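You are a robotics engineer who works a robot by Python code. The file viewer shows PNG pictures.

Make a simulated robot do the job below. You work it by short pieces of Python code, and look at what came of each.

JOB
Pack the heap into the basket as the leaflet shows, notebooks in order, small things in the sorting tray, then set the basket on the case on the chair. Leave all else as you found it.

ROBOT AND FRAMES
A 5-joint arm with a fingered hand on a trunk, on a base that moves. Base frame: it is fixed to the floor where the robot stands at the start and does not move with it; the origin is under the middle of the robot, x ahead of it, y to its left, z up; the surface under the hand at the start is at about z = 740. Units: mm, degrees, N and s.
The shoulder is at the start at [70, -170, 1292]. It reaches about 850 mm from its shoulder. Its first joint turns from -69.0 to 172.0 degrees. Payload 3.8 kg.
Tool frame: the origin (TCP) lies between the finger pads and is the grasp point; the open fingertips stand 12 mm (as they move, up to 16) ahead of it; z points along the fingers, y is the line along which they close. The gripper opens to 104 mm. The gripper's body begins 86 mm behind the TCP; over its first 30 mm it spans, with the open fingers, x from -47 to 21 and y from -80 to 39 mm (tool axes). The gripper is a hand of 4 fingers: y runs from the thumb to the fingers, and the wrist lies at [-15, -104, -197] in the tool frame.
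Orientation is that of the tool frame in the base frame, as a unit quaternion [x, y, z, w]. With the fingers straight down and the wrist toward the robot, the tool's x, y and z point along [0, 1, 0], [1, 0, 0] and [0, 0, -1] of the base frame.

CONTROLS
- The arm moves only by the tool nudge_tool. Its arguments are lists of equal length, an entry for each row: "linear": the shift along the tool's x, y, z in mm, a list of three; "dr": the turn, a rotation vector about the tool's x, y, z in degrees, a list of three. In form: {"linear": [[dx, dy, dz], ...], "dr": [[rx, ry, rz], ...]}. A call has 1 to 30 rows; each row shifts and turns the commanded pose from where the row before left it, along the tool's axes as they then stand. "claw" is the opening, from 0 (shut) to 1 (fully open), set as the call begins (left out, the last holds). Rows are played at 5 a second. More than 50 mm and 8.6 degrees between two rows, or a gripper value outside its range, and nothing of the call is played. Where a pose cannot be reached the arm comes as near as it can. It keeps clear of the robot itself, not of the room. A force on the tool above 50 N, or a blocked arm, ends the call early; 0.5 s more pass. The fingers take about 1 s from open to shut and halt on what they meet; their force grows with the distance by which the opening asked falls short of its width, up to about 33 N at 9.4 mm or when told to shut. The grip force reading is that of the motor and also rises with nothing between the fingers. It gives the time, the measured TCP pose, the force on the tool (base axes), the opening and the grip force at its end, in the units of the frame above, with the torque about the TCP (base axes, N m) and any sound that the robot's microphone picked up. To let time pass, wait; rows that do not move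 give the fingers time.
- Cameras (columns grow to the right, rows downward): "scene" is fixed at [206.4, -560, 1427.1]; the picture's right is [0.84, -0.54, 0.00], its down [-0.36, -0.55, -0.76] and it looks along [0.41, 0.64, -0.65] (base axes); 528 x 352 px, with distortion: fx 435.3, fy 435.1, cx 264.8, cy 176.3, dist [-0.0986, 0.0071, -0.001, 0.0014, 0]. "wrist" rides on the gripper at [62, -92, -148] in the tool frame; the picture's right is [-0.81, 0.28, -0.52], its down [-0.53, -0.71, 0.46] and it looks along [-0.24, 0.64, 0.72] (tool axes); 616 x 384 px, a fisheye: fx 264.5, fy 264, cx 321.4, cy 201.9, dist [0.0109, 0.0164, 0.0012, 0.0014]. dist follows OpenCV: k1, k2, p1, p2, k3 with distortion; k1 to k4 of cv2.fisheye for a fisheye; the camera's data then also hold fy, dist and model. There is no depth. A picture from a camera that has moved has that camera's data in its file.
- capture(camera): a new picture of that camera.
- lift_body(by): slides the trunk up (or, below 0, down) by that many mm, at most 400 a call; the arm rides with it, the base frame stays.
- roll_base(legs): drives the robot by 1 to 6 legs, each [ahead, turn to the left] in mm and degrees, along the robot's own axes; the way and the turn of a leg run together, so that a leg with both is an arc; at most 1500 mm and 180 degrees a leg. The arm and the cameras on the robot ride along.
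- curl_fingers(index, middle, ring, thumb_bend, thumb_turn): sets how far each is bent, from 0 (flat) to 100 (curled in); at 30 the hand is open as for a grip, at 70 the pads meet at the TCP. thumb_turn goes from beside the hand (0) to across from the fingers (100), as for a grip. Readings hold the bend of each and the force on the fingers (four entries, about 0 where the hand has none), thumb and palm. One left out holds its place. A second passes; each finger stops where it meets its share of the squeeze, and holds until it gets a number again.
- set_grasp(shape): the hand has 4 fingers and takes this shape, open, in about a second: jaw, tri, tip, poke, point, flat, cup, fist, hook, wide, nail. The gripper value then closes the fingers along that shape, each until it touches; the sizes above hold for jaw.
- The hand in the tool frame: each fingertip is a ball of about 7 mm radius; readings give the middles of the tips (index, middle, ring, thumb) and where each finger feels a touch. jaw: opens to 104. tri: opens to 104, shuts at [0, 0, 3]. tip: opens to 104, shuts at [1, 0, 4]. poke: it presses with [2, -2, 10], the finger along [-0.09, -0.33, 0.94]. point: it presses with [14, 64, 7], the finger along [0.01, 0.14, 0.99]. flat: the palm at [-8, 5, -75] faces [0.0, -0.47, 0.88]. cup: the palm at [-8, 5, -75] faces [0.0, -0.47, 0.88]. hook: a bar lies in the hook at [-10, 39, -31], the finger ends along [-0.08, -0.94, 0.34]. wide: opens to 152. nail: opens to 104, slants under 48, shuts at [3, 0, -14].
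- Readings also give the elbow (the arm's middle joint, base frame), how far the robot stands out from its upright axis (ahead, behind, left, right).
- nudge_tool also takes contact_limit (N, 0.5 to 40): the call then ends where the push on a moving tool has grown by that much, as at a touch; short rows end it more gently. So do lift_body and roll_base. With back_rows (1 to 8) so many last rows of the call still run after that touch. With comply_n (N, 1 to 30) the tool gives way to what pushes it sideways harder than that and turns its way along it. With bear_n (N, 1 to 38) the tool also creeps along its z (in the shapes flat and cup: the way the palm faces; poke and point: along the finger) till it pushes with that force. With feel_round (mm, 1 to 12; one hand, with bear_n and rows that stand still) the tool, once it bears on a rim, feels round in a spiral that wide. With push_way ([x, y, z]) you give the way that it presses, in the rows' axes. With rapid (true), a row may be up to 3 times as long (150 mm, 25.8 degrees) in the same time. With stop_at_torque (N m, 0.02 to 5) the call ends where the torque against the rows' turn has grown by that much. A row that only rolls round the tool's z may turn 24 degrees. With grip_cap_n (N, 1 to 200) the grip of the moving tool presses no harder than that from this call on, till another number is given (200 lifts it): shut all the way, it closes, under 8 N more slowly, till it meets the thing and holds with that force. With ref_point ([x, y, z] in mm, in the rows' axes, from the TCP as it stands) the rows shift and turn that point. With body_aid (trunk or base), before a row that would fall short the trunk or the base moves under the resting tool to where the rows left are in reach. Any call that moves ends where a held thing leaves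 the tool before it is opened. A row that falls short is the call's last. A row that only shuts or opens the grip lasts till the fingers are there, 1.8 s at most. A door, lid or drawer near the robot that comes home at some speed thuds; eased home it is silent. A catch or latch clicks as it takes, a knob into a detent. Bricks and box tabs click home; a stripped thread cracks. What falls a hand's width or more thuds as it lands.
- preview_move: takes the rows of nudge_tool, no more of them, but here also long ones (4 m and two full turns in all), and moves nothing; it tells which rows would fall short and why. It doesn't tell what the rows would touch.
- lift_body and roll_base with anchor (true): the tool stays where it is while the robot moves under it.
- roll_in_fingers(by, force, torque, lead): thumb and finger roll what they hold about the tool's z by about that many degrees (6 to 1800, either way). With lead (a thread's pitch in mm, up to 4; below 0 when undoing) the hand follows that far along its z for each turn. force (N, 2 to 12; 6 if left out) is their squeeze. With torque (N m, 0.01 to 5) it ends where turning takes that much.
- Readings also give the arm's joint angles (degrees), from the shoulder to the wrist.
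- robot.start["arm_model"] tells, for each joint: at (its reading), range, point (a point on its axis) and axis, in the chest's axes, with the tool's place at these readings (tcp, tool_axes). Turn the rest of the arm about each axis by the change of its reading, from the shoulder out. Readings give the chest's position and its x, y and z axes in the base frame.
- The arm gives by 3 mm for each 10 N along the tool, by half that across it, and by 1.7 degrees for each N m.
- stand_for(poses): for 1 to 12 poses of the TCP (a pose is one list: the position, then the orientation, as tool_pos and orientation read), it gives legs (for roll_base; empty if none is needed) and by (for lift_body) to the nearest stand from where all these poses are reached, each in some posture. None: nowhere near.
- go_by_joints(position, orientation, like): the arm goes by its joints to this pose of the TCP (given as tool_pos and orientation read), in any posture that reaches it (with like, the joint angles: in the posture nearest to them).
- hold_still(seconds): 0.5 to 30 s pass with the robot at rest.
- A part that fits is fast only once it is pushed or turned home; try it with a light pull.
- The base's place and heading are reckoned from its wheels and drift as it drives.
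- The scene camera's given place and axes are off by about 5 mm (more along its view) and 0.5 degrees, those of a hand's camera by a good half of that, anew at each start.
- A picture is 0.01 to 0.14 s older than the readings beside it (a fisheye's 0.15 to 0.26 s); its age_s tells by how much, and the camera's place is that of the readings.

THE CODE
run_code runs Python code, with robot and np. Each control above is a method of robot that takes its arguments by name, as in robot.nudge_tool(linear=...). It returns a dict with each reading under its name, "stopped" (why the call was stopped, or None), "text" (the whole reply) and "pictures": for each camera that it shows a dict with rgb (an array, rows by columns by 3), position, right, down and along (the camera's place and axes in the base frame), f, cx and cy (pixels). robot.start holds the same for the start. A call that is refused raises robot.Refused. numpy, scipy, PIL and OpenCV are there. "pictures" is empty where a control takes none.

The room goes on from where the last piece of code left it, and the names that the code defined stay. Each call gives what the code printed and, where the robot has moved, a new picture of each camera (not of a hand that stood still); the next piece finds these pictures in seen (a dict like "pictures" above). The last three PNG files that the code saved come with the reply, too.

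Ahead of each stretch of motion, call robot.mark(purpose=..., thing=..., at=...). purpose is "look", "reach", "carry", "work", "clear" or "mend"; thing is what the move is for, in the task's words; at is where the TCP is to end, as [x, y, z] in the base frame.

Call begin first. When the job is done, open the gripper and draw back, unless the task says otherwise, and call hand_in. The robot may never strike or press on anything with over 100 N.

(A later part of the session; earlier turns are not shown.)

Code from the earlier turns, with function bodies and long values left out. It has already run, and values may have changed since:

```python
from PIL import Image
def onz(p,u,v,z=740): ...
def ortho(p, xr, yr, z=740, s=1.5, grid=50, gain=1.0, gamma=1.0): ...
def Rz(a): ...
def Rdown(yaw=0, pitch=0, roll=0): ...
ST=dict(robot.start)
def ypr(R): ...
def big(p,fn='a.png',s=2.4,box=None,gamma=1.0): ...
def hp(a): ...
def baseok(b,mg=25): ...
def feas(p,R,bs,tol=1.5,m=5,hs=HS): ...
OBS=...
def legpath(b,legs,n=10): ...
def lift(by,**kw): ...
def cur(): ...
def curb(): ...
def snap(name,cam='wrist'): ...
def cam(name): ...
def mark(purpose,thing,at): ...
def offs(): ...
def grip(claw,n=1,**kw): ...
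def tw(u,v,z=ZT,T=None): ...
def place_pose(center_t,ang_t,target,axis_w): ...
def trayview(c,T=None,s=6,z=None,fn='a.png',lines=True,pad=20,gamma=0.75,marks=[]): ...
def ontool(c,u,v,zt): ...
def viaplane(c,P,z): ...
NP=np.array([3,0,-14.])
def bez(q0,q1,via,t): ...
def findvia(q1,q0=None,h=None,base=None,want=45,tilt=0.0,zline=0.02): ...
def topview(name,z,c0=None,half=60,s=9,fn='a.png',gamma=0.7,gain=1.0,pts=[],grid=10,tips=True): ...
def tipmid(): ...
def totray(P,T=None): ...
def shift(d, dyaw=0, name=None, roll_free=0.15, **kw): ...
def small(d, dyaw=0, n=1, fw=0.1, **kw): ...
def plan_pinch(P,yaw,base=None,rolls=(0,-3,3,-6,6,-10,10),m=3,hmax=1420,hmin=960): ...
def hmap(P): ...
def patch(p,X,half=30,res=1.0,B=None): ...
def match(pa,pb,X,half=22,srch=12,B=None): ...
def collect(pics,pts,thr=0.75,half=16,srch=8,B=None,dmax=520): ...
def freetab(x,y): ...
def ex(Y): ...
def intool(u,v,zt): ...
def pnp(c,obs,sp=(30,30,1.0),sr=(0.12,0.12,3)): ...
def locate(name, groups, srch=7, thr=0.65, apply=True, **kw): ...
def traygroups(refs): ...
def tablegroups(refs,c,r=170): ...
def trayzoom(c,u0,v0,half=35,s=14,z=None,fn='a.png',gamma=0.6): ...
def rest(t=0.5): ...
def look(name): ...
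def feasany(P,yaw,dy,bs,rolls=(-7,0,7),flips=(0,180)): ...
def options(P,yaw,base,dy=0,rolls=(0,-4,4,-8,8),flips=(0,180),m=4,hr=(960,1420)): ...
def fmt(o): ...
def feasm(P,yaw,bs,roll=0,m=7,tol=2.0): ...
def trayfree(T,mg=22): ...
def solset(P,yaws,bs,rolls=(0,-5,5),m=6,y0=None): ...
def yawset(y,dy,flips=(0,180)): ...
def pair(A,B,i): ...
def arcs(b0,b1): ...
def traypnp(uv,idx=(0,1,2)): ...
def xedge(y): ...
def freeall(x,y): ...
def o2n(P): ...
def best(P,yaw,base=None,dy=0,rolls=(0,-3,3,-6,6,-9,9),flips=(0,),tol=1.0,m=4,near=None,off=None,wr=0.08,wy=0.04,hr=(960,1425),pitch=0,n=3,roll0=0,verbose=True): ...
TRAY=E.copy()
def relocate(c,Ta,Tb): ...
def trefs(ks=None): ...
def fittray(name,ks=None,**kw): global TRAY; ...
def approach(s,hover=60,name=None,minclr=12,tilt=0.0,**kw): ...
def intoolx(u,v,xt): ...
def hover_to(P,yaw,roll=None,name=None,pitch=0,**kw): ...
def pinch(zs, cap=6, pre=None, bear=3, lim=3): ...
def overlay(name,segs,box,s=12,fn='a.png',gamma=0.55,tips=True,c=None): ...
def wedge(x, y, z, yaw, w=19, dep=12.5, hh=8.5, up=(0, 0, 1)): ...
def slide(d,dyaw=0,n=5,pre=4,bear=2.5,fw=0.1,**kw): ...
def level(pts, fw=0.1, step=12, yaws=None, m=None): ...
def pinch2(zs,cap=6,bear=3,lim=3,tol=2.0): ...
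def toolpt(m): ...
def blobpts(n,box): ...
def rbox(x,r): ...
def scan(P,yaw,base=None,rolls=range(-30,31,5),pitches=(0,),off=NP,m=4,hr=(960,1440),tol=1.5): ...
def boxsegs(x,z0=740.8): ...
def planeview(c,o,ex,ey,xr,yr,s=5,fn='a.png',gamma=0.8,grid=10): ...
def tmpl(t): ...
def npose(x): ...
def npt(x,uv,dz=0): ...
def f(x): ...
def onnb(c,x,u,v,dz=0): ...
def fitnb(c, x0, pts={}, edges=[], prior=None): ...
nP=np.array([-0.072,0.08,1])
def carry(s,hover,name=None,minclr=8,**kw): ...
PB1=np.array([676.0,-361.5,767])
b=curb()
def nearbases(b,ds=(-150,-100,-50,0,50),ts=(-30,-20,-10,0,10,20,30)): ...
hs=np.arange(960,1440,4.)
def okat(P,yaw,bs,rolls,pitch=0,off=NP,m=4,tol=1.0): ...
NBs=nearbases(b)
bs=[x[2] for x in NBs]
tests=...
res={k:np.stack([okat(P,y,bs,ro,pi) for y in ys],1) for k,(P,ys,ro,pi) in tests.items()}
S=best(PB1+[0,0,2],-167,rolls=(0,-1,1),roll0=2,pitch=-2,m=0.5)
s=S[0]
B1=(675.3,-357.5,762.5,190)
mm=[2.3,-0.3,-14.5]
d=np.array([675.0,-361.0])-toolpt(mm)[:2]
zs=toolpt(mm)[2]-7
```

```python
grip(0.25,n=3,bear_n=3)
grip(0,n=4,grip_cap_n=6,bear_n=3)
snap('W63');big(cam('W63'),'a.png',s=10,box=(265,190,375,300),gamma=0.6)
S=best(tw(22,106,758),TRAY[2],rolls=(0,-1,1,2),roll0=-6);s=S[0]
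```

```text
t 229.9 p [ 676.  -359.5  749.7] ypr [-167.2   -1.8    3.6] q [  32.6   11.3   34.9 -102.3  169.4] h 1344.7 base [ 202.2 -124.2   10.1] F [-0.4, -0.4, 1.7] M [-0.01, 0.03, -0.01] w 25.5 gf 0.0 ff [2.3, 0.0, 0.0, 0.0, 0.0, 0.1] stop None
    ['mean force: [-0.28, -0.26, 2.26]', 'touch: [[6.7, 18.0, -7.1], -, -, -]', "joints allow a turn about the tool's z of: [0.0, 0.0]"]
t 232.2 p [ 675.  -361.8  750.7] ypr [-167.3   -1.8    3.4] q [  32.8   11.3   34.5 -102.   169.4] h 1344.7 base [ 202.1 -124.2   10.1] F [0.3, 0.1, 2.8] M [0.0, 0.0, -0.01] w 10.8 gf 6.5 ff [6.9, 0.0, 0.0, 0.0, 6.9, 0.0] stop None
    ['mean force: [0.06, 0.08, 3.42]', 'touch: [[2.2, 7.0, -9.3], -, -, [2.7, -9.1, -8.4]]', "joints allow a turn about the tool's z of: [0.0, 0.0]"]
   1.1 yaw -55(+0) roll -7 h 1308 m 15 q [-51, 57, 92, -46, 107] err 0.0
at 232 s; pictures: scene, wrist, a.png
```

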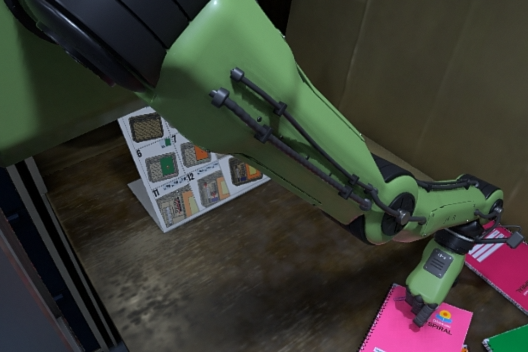

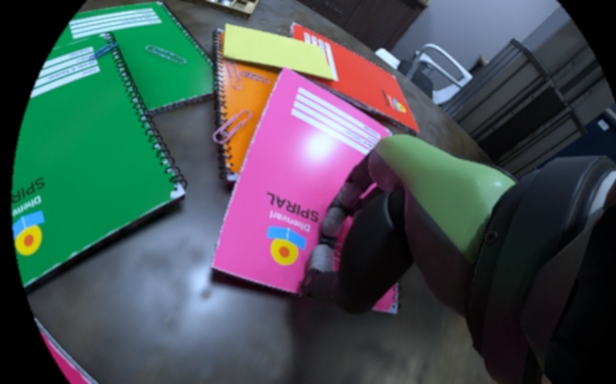

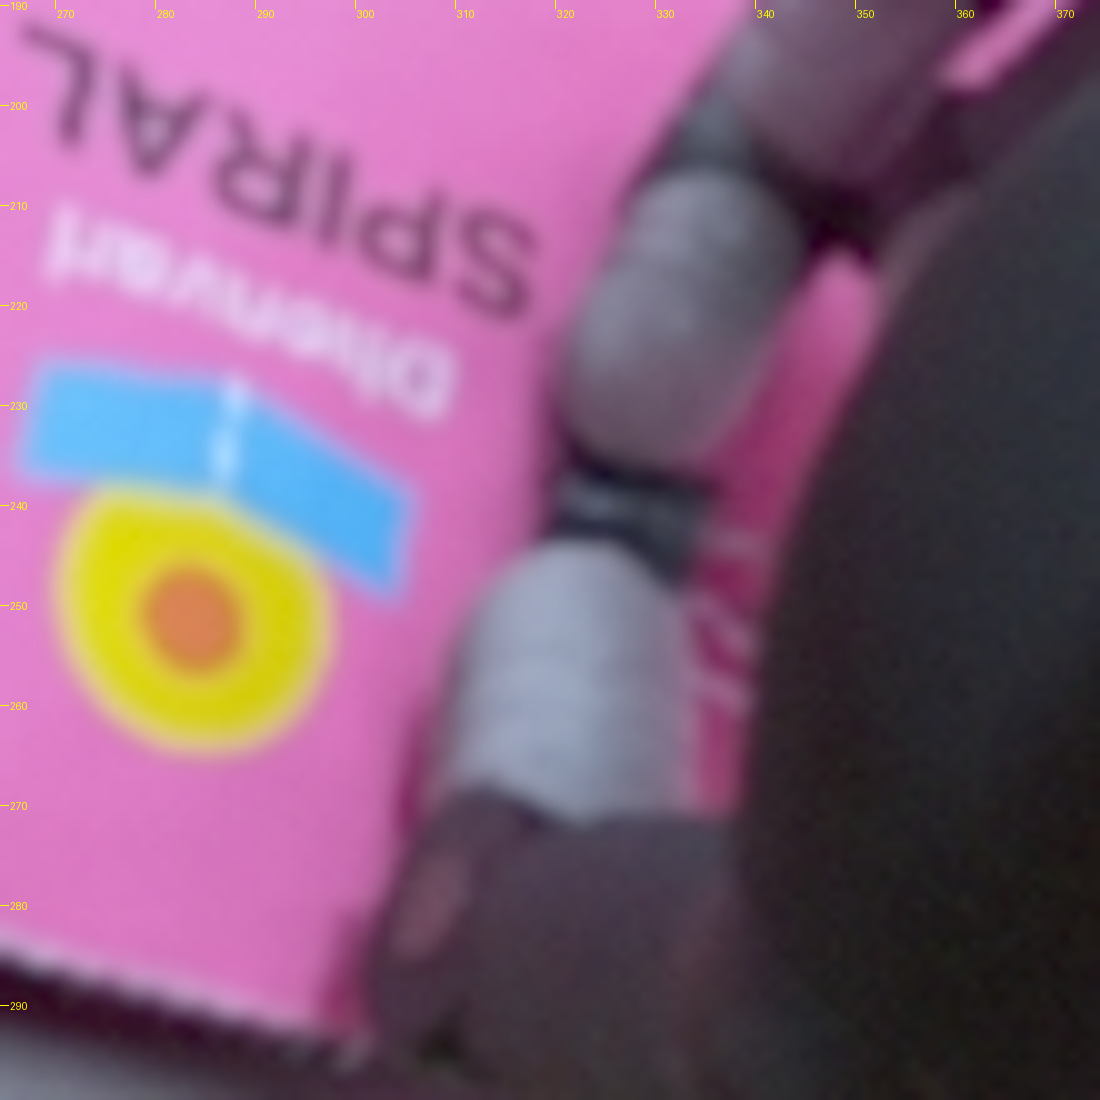

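```python
mark('carry','16 mm binder clip',s['p'])
lift(35)
assert ST['gripper_width']>6
carry(s,22,'W64');m=[2.5,-1,-14.3]
c=fittray('W64');print(totray(toolpt(m)))
trayzoom(c,25,95,half=40,s=13,gamma=0.55)
p=toolpt(m)+Rz(TRAY[2])@[0,-5,-7.3]
overlay('W64',wedge(p[0],p[1],p[2],ypr(cur()[1])[0],w=16,dep=10.5,hh=7),(270,200,360,290),fn='b.png',c=c)
```

```text
t 233.3 p [ 674.8 -359.8  782.3] ypr [-167.3   -1.8    3.4] q [  32.8   11.2   34.4 -101.9  169.4] h 1379.6 base [ 201.1 -123.9   10.1] F [0.3, -1.2, 0.8] M [-0.01, -0.02, 0.01] w 10.3 gf 3.0 ff [4.7, 0.0, 0.1, 0.0, 3.0, 0.0] stop None
    ['touch: [[2.2, 7.1, -9.2], -, -, [4.1, -9.2, -7.9]]']
via [  7.1  -3.1  13.2 -13.8  -0.7] clear [25, 24, 24, 25, 26, 29, 33, 38, 44, 50, 52, 53, 55, 57, 59] tilt 15.5
t 234.3 p [ 675.3 -360.6  798.7] ypr [-167.3   -1.8    3.4] q [  32.8   11.3   34.3 -101.8  169.4] h 1394.8 base [ 201.2 -123.5   10.1] F [0.4, -0.4, 0.3] M [-0.02, 0.02, 0.04] w 9.8 gf 2.9 ff [5.1, 0.0, 0.0, 0.0, 3.4, 0.1] stop None
    ['touch: [[3.0, 6.9, -8.1], -, -, [3.9, -8.4, -8.6]]']
t 239.5 p [ 454.4 -657.7  832.3] ypr [-55.5   0.   -6.8] q [-50.4  57.3  92.  -46.4 107.4] h 1394.8 base [ 200.9 -123.6   10.1] F [0.7, -0.1, 0.6] M [0.0, 0.0, -0.01] w 9.9 gf 3.0 ff [6.1, 0.1, 0.0, 0.0, 4.0, 0.1] stop None
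    ['touch: [[2.7, 7.0, -8.0], -, -, [2.7, -8.9, -9.2]]', "joints allow a turn about the tool's z of: [0.0, 0.0]"]
t 240.8 p [ 453.2 -658.4  767.4] ypr [-55.4   0.1  -7.1] q [-50.7  57.5  92.1 -46.4 107.6] h 1330.0 base [ 200.  -123.2   10.1] F [0.3, -0.4, -0.2] M [0.0, -0.03, 0.02] w 9.9 gf 3.0 ff [6.1, 0.1, 0.1, 0.0, 4.1, 0.0] stop None
    ['touch: [[2.7, 5.7, -7.8], -, -, [2.5, -8.0, -10.1]]']
located: n 5 inliers 4 med 0.34 fix [2.69, 1.05, -0.28, 0.02, 0.0, -0.5]
tray [ 356.2 -699.9  -55. ] dz 0.3
[ 20.9 108.1 782.7]
at 241 s; pictures: scene, wrist, a.png, b.png
```

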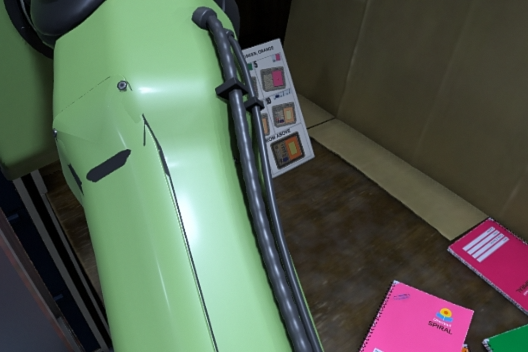

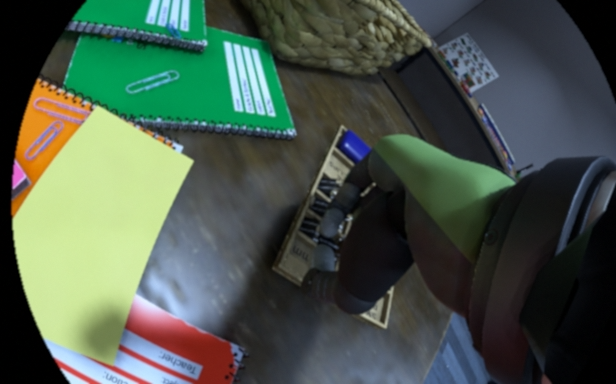

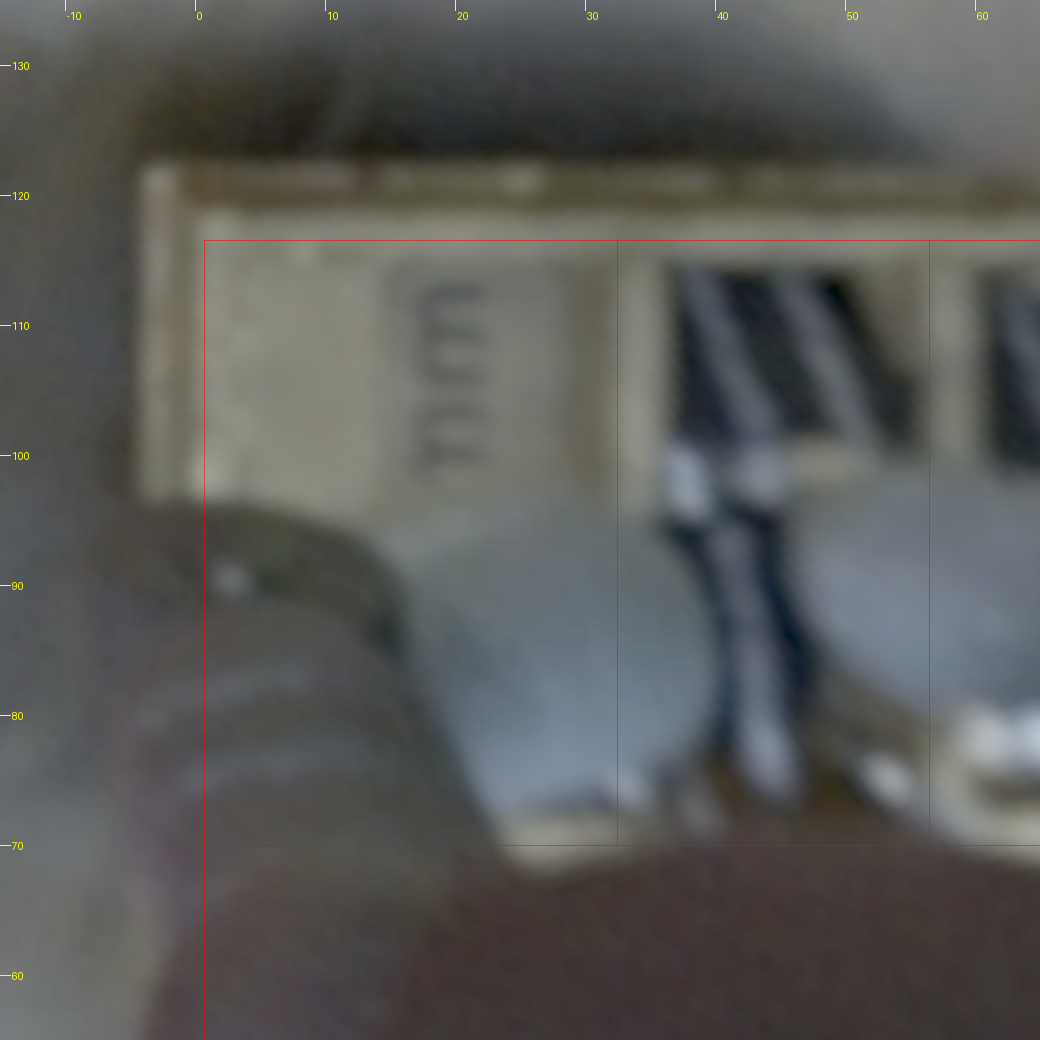

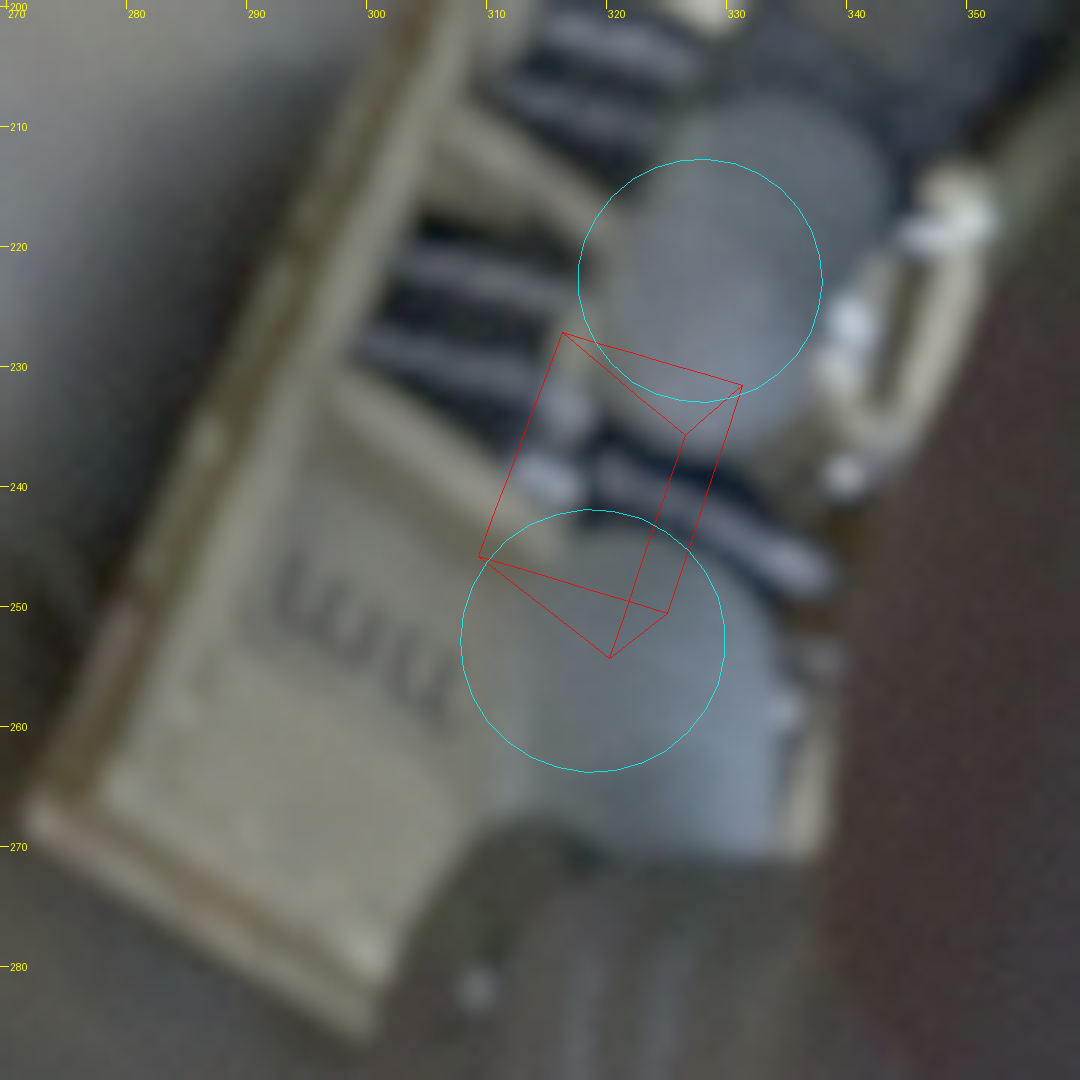

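```python
d=tw(23.2,107,0)-toolpt(m);print(d)
small((d[0],d[1],0),dyaw=TRAY[2]-ypr(cur()[1])[0])
lift(763.5-toolpt(m)[2]);look('W65');print(totray(toolpt(m)))
c=cam('W65');trayzoom(c,25,95,half=40,s=13,gamma=0.5)
p=toolpt(m)+Rz(TRAY[2])@[0,-6,-10]
overlay('W65',wedge(p[0],p[1],p[2],ypr(cur()[1])[0],w=16,dep=10.5,hh=7)+[(tw(14,73.5),tw(14,115)),(tw(32.5,73.5),tw(32.5,115)),(tw(14,115),tw(32.5,115))],(270,200,360,290),fn='b.png',c=c,gamma=0.45)
```

```text
[   0.4   -2.6 -782.7]
small: lean [-0.1 -0.2 -0.1] err 0.01
t 241.9 p [ 452.3 -660.5  767.8] ypr [-54.9  -0.1  -7. ] q [-50.8  57.6  91.6 -45.6 107.4] h 1330.0 base [ 200.1 -123.3   10.1] F [-0.7, -0.4, 0.7] M [-0.02, 0.03, -0.01] w 9.9 gf 2.6 ff [6.1, 0.0, 0.0, 0.0, 4.1, 0.0] stop None
    ['touch: [[2.8, 6.9, -7.6], -, -, [3.2, -9.4, -9.0]]', "joints allow a turn about the tool's z of: [0.0, 0.0]"]
t 242.9 p [ 453.5 -659.9  750. ] ypr [-54.9  -0.1  -7. ] q [-50.6  57.5  91.6 -45.6 107.1] h 1312.2 base [ 200.1 -122.6   10.1] F [-0.4, -0.7, 0.1] M [0.0, -0.02, 0.01] w 9.9 gf 3.5 ff [7.0, 0.0, 0.0, 0.1, 4.6, 0.1] stop None
    ['touch: [[2.8, 7.4, -7.5], -, -, [3.3, -9.0, -8.8]]']
[ 22.2 106.7 763.8]
at 243 s; pictures: scene, wrist, a.png, b.png
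```

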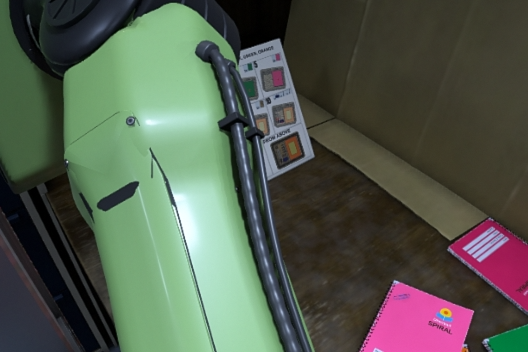

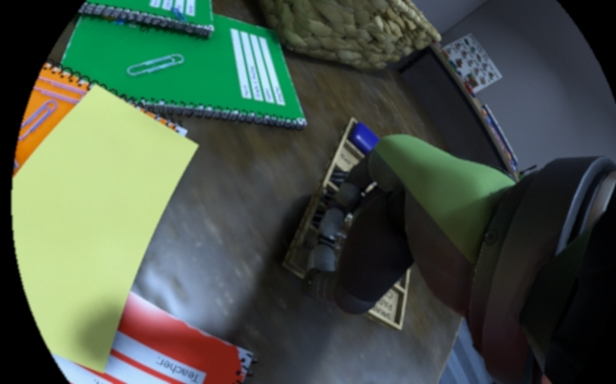

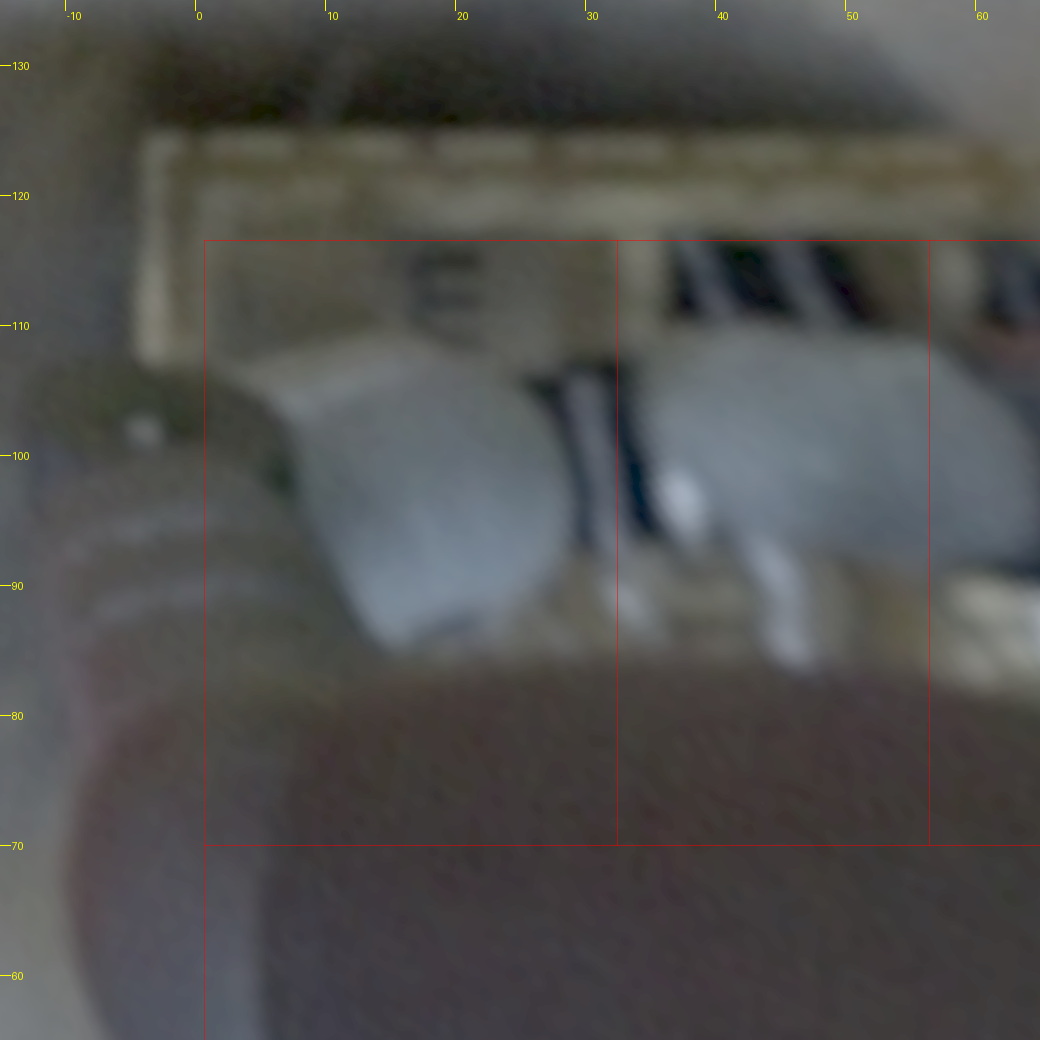

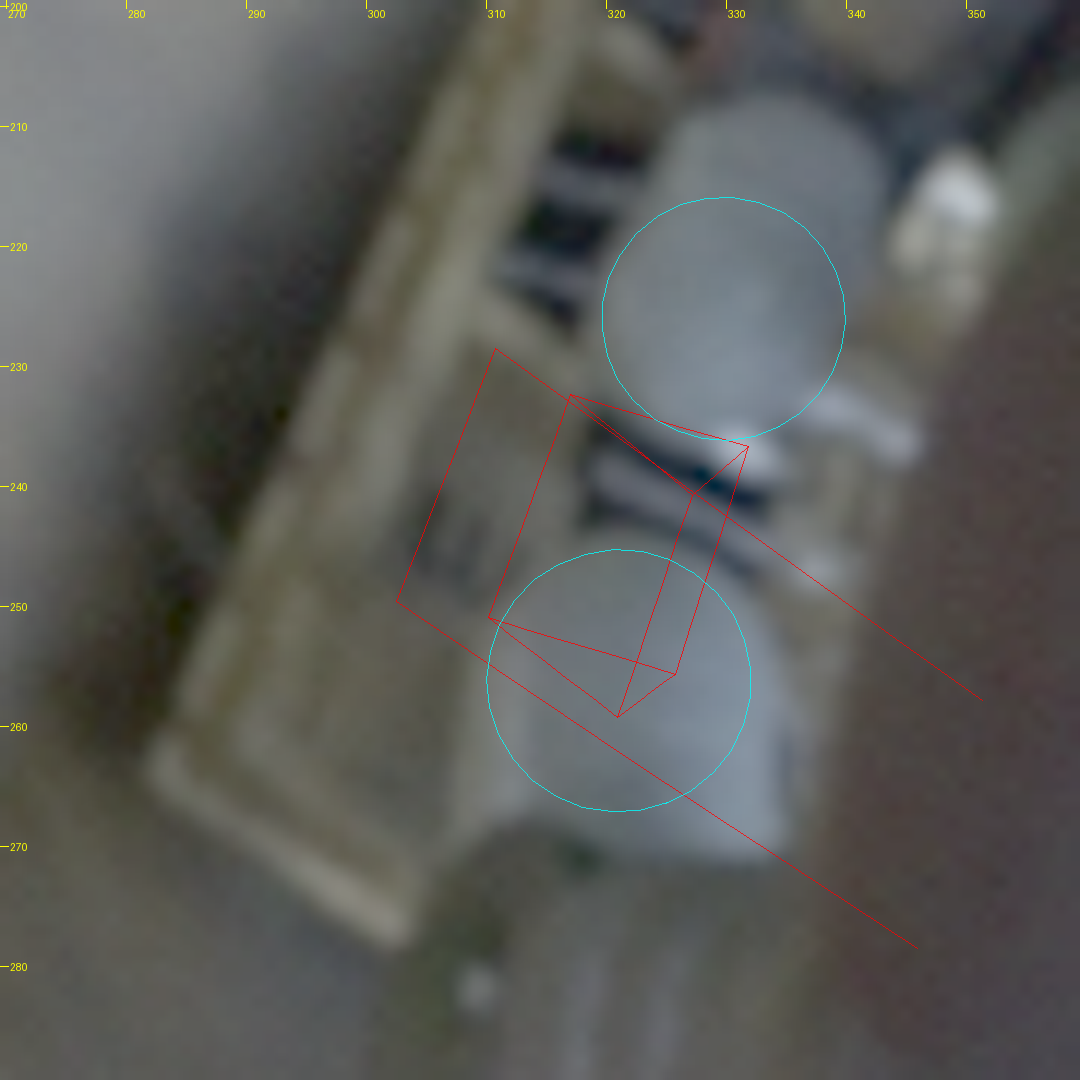

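```python
d=Rz(TRAY[2])@[1.0,1.0,0]
small((d[0],d[1],0))
lift(-9,contact_limit=1.2);print(totray(toolpt(m)))
look('W66a')
trayzoom(cam('W66a'),25,95,half=40,s=13,gamma=0.5,fn='b.png')
if toolpt(m)[2]<761:
    mark('clear','16 mm binder clip',cur()[0]+[0,0,60])
    grip(0.18,n=2)
    lift(60);look('W66')
    c=fittray('W66');trayview(c,s=6,lines=False)
```

```text
small: lean [0.  0.5 0. ] err 0.02
t 243.7 p [ 454.  -660.2  749.5] ypr [-54.9   0.1  -7. ] q [-50.5  57.5  91.3 -45.5 107.1] h 1312.2 base [ 200.1 -122.9   10.1] F [0.0, -0.3, 1.0] M [-0.04, -0.01, 0.01] w 9.9 gf 3.1 ff [7.0, 0.1, 0.1, 0.0, 4.9, 0.1] stop None
    ['touch: [[2.8, 8.0, -8.6], -, -, [2.6, -9.2, -9.4]]', "joints allow a turn about the tool's z of: [0.0, 0.0]"]
t 244.7 p [ 453.8 -659.6  746. ] ypr [-54.9  -0.1  -7. ] q [-49.7  56.6  90.8 -45.4 106. ] h 1312.3 base [ 200.2 -123.1   10.1] F [0.8, 0.3, 2.1] M [-0.02, 0.01, -0.05] w 10.3 gf 2.6 ff [12.9, 0.0, 0.1, 0.1, 9.6, 0.0] stop the force on the tool changed by as much as was asked; the commanded pose is now the measured one
    ['touch: [[3.6, 6.7, -7.5], -, -, [2.9, -9.2, -8.4]]', 'stopped: the force on the tool changed by as much as was asked; the commanded pose is now the measured one']
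[ 22.  107.3 759.9]
t 246.5 p [ 454.  -659.4  746.3] ypr [-54.9  -0.   -6.9] q [-49.7  56.7  90.9 -45.4 106.2] h 1312.1 base [ 200.1 -122.8   10.1] F [0.2, 0.2, -0.9] M [0.01, -0.01, -0.04] w 18.5 gf 0.1 ff [0.8, 0.0, 0.0, 0.0, 0.0, 0.0] stop None
    ['mean force: [0.18, 0.26, 0.5]', 'touch: [[-1.7, 17.4, -7.0], -, -, -]', "joints allow a turn about the tool's z of: [0.0, 0.0]"]
t 247.8 p [ 454.7 -661.2  806.5] ypr [-54.9  -0.   -6.9] q [-49.7  56.7  90.9 -45.5 106.2] h 1371.2 base [ 200.5 -123.7   10.1] F [0.2, 0.4, 0.1] M [-0.03, 0.06, -0.03] w 18.9 gf 0.1 ff [0.0, 0.0, 0.0, 0.0, 0.1, 0.0] stop None
located: n 25 inliers 14 med 0.86 fix [-1.9, 0.2, -0.68, 0.03, 0.01, 0.5]
tray [ 356.7 -699.3  -55.5] dz 0.8
at 248 s; pictures: scene, wrist, b.png, a.png
```

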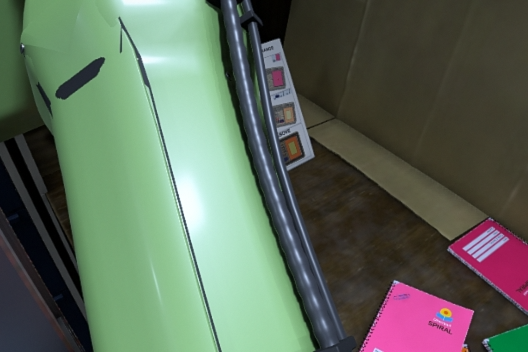

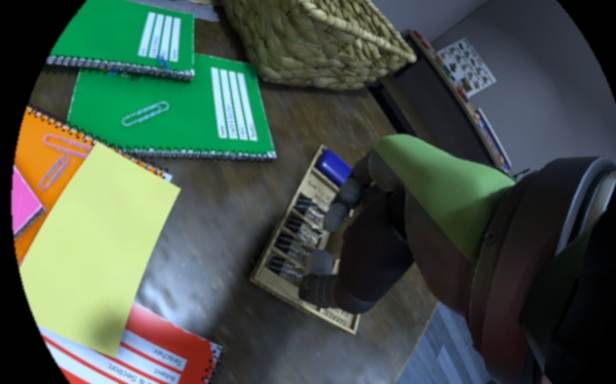

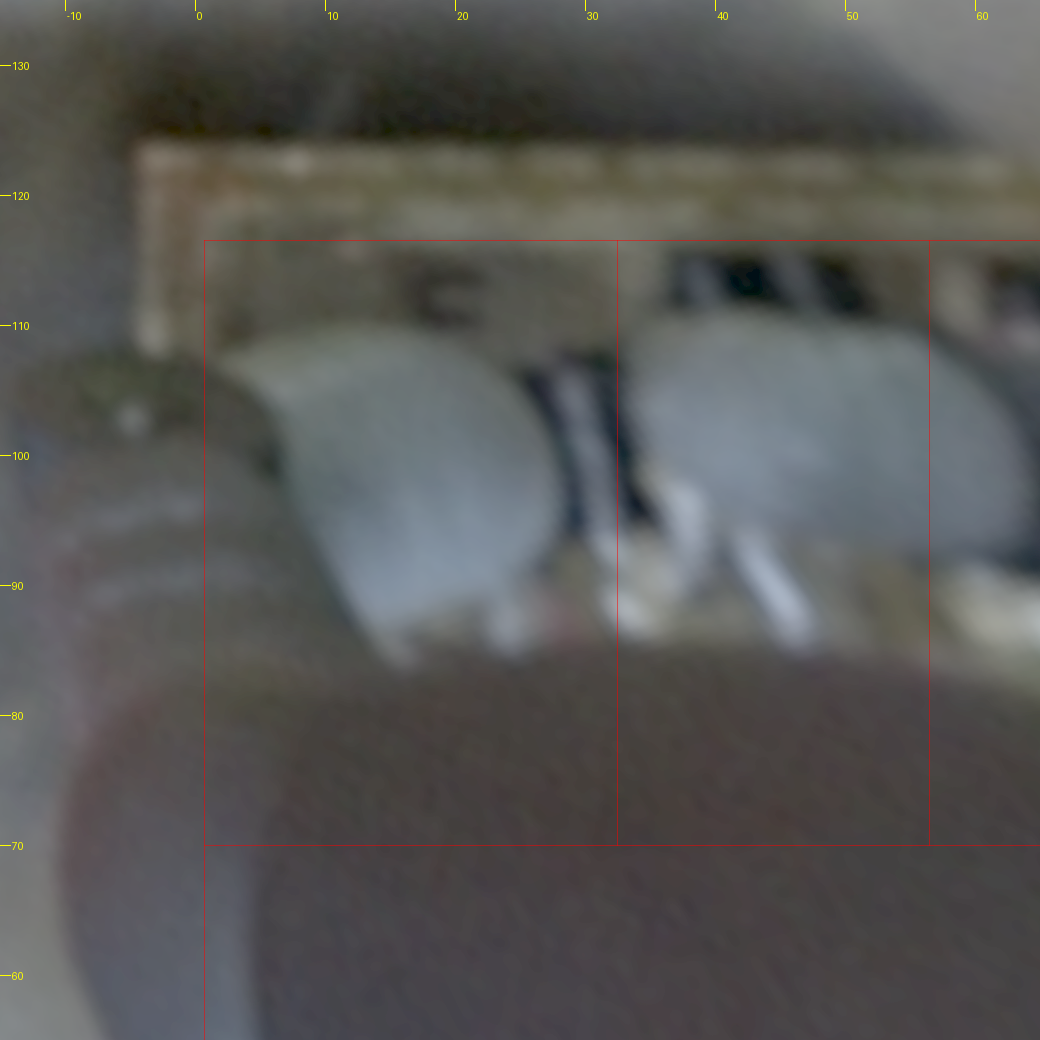

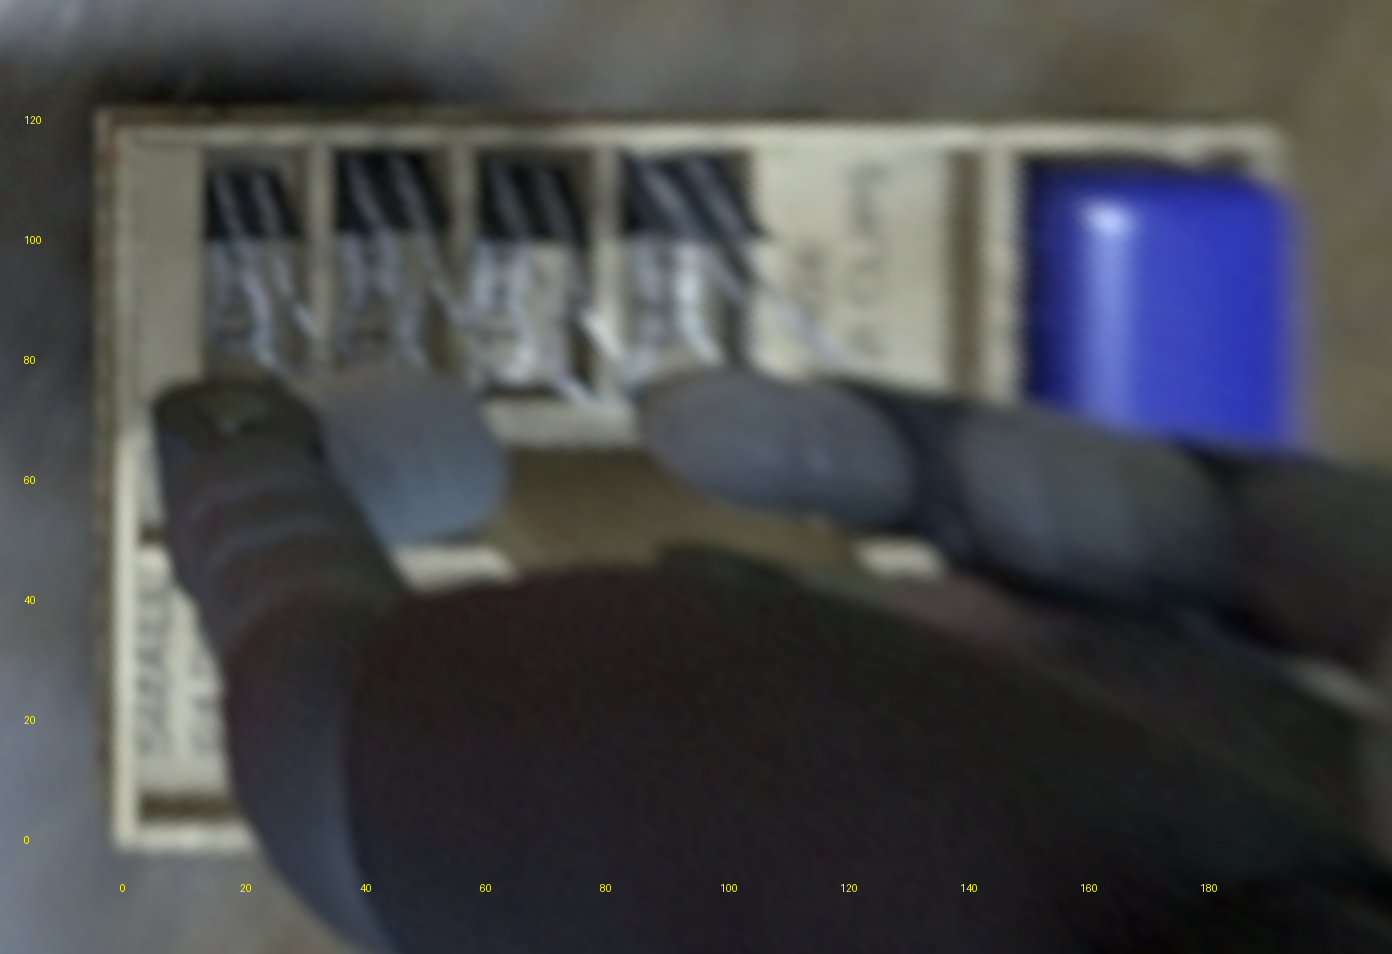

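```python
W=Image.new('RGB',(1440,1440))
for i,n in enumerate(('W41','W61')): W.paste(ortho(cam(n),(590,660),(-630,-560),z=749.5,s=10,grid=5,gamma=0.8),(720*i,0))
for i,n in enumerate(('W41','W61')): W.paste(ortho(cam(n),(645,715),(-660,-590),z=759,s=10,grid=5,gamma=0.8),(720*i,720))
W.save('a.png')
S=best((624,-592,755.5),19,dy=4,rolls=(0,-2,2,-4,4,-6,6),flips=(0,180))
S=best((682,-624,765.5),-104,dy=4,rolls=(0,-2,2,-4,4,-6,6))
```

```text
1.6 yaw 19(+0) roll 0 h 1200 m 12 q [-54, 87, 84, 12, 80] err 0.0
   2.3 yaw -157(+4) roll 6 h 1344 m 17 q [32, 30, 19, -83, 146] err 0.1
   1.1 yaw -104(+0) roll 0 h 1284 m 29 q [12, 37, 61, -85, 102] err 0.1
at 248 s; pictures: a.png
```

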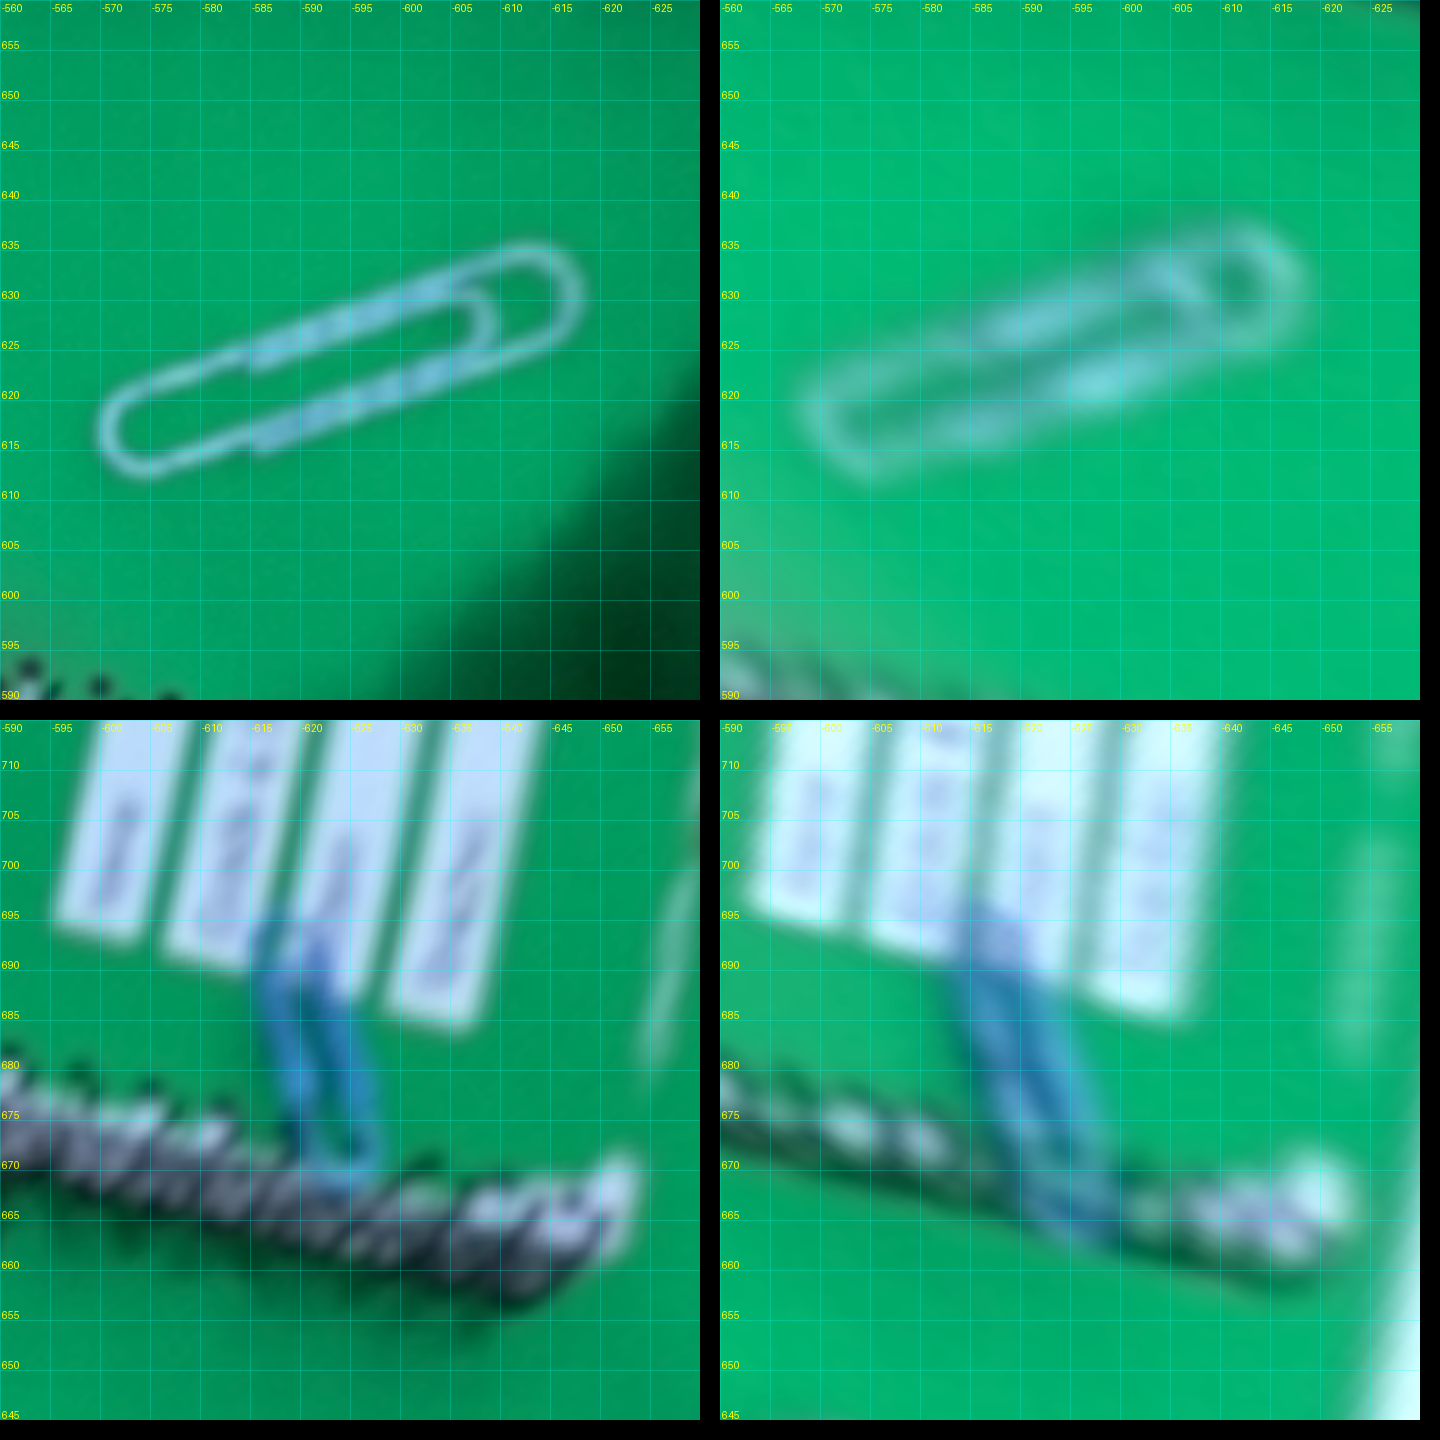

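```python
def clipsegs(x,y,z,yaw,L=50,w=10):
    # yaw: closing direction
    pts=[(w/2*np.cos(a),(L-w)/2+w/2*np.sin(a)) for a in np.linspace(0,np.pi,7)]+[(w/2*np.cos(a),-(L-w)/2+w/2*np.sin(a)) for a in np.linspace(np.pi,2*np.pi,7)]
    P=[Rz(yaw)@[a,b,0]+[x,y,z] for a,b in pts];return [(P[i],P[(i+1)%len(P)]) for i in range(len(P))]
CL=(624,-594,749.3,17.5)
S=best((624,-594,755.5),17.5,rolls=(0,-1,1,-2,2),pitch=1.5);s=S[0]
mark('reach','large paper clip',s['p'])
carry(s,12,'W67',claw=0.20,grip_cap_n=5)
print(toolpt(mm))
overlay('W67',clipsegs(*CL),(265,195,375,295),s=11,gamma=0.7)
```

```text
1.5 yaw 17(+0) roll -1 h 1204 m 13 q [-52, 84, 84, 10, 78] err 0.0
via [-0.8  1.9  1.4  0.6  0. ] clear [49, 56, 63, 71, 78, 86, 93, 100, 108, 115, 123, 130, 137, 144, 152] tilt 6.2
t 249.3 p [ 455.  -659.8  819.8] ypr [-54.9  -0.   -6.9] q [-49.8  56.7  90.9 -45.4 106.2] h 1386.8 base [ 200.2 -123.2   10.1] F [1.0, -0.4, -0.6] M [0.05, 0.01, 0.0] w 18.9 gf 0.0 ff [0.0, 0.0, 0.1, 0.1, 0.0, 0.1] stop None
t 252.4 p [ 626.1 -598.1  924.8] ypr [17.6  1.3 -1. ] q [-52.1  84.3  83.9  10.   77.9] h 1387.1 base [ 200.1 -123.    10.1] F [0.2, 0.3, 0.2] M [0.0, 0.0, 0.0] w 20.6 gf 0.0 ff [0.1, 0.0, 0.1, 0.1, 0.0, 0.0] stop None
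    ["joints allow a turn about the tool's z of: [0.0, 0.0]"]
t 254.9 p [ 624.  -597.6  754.4] ypr [17.5  1.5 -1.2] q [-52.1  84.2  83.9   9.9  77.8] h 1217.3 base [ 200.1 -122.9   10.1] F [-0.5, 0.6, 0.5] M [0.02, -0.01, -0.01] w 20.6 gf 0.2 ff [0.0, 0.0, 0.0, 0.1, 0.0, 0.1] stop None
[ 622.7 -595.7  768.5]
at 255 s; pictures: scene, wrist, a.png
```

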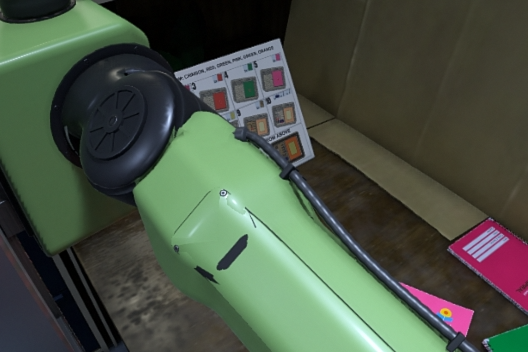

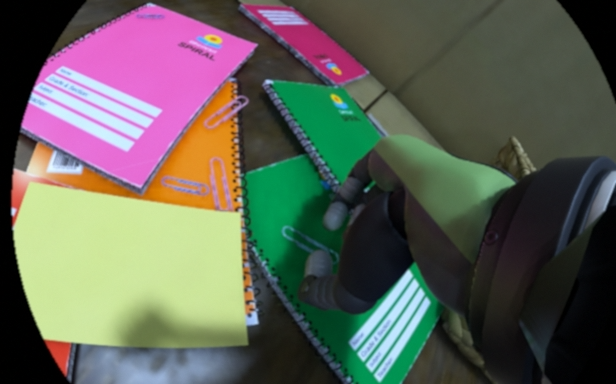

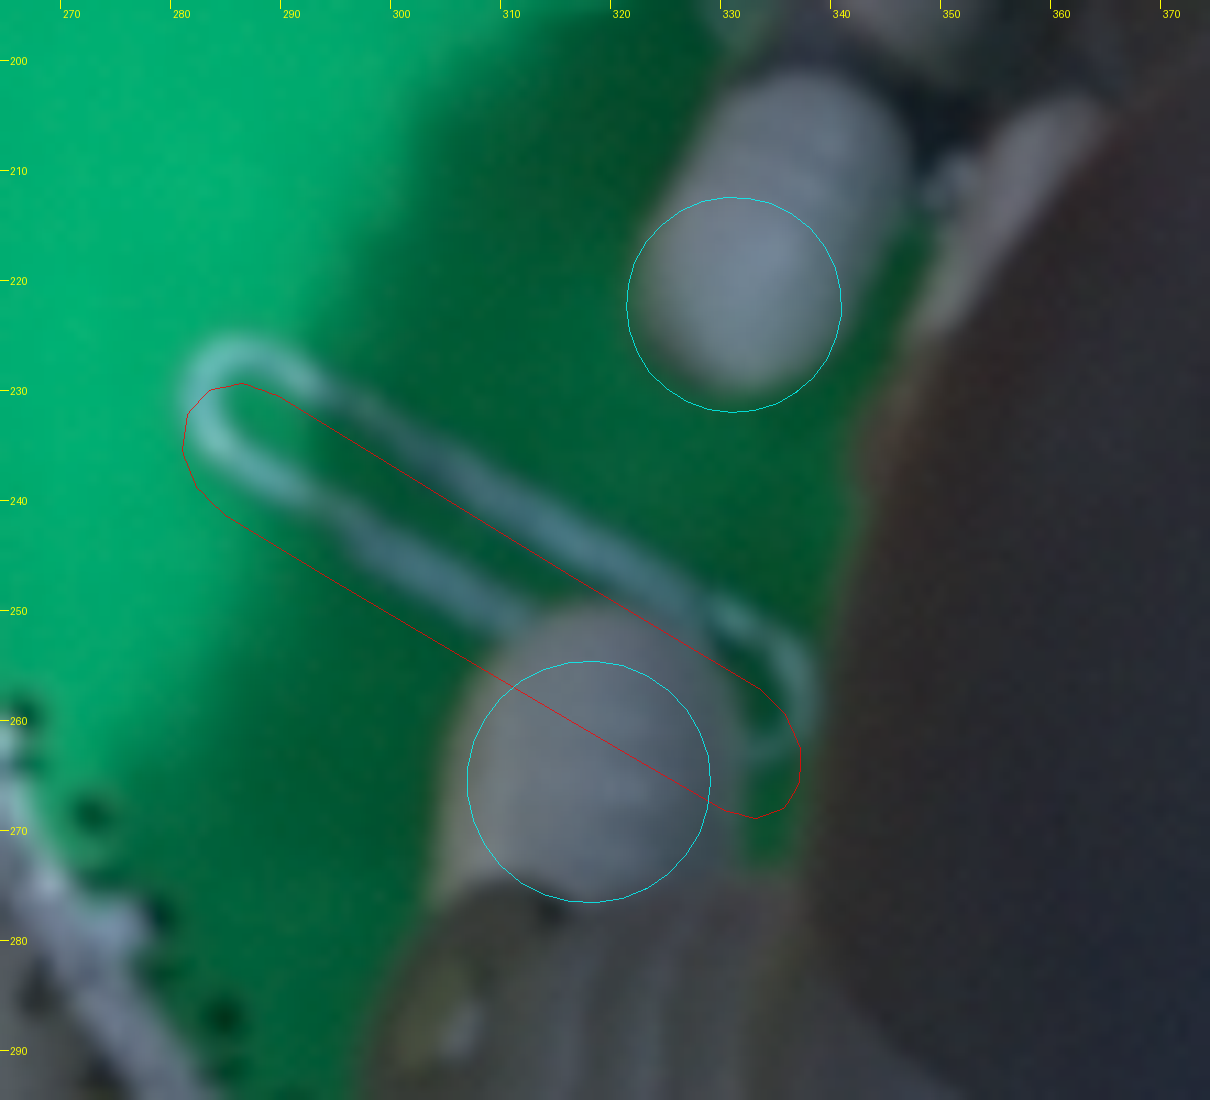

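```python
def clipfrom(name,a,b,z):
    c=cam(name);A=onz(c,*a,z);B=onz(c,*b,z);C=(A+B)/2;ax=np.degrees(np.arctan2(*(B-A)[1::-1]));y0=ypr(cur()[1])[0]
    yw=ax+90;yw=y0+(yw-y0+90)%180-90;print('clip',C,'closing',round(yw,1),'len',round(np.linalg.norm(B-A),1),'off (tool y, x)',Rz(-y0)@(C-toolpt(mm)));return (C[0],C[1],z,yw)
CL=clipfrom('W67',(281.7,227.7),(338,261.3),749.3)
overlay('W67',clipsegs(*CL),(265,195,375,295),s=11,gamma=0.7,fn='b.png')
d=np.array(CL[:2])-toolpt(mm)[:2]
small((d[0],d[1],0),dyaw=CL[3]-ypr(cur()[1])[0])
lift(-20,contact_limit=3);print(toolpt(mm))
look('W68');overlay('W68',clipsegs(*CL),(265,195,375,295),s=11,gamma=0.7)
```

```text
clip [ 627.2 -592.2  749.3] closing 18.1 len 50.9 off (tool y, x) [  5.3   2.  -19.2]
small: lean [-0.1 -2.2  0. ] err 0.24
t 256.1 p [ 630.9 -594.8  753.5] ypr [18.4  1.6 -3.1] q [-51.8  84.5  85.4   7.2  76.2] h 1216.0 base [ 201.1 -124.1   10.1] F [-0.9, -0.1, 0.6] M [-0.04, -0.02, -0.03] w 20.6 gf 0.1 ff [0.0, 0.0, 0.0, 0.0, 0.0, 0.1] stop None
    ["joints allow a turn about the tool's z of: [0.0, 0.0]"]
t 257.8 p [ 630.6 -595.   741.5] ypr [18.3  1.4 -3. ] q [-51.8  84.7  85.3   7.4  76.5] h 1200.3 base [ 199.9 -123.3   10.1] F [-0.2, -0.8, 1.7] M [0.01, 0.05, -0.03] w 20.9 gf 0.0 ff [0.3, 0.1, 0.1, 0.1, 0.8, 0.0] stop the force on the tool changed by as much as was asked; the commanded pose is now the measured one
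    ['touch: [[6.9, 12.4, -7.1], -, -, [2.7, -18.8, -7.0]]', 'stopped: the force on the tool changed by as much as was asked; the commanded pose is now the measured one']
[ 629.  -592.3  755.8]
at 258 s; pictures: scene, wrist, b.png, a.png
```

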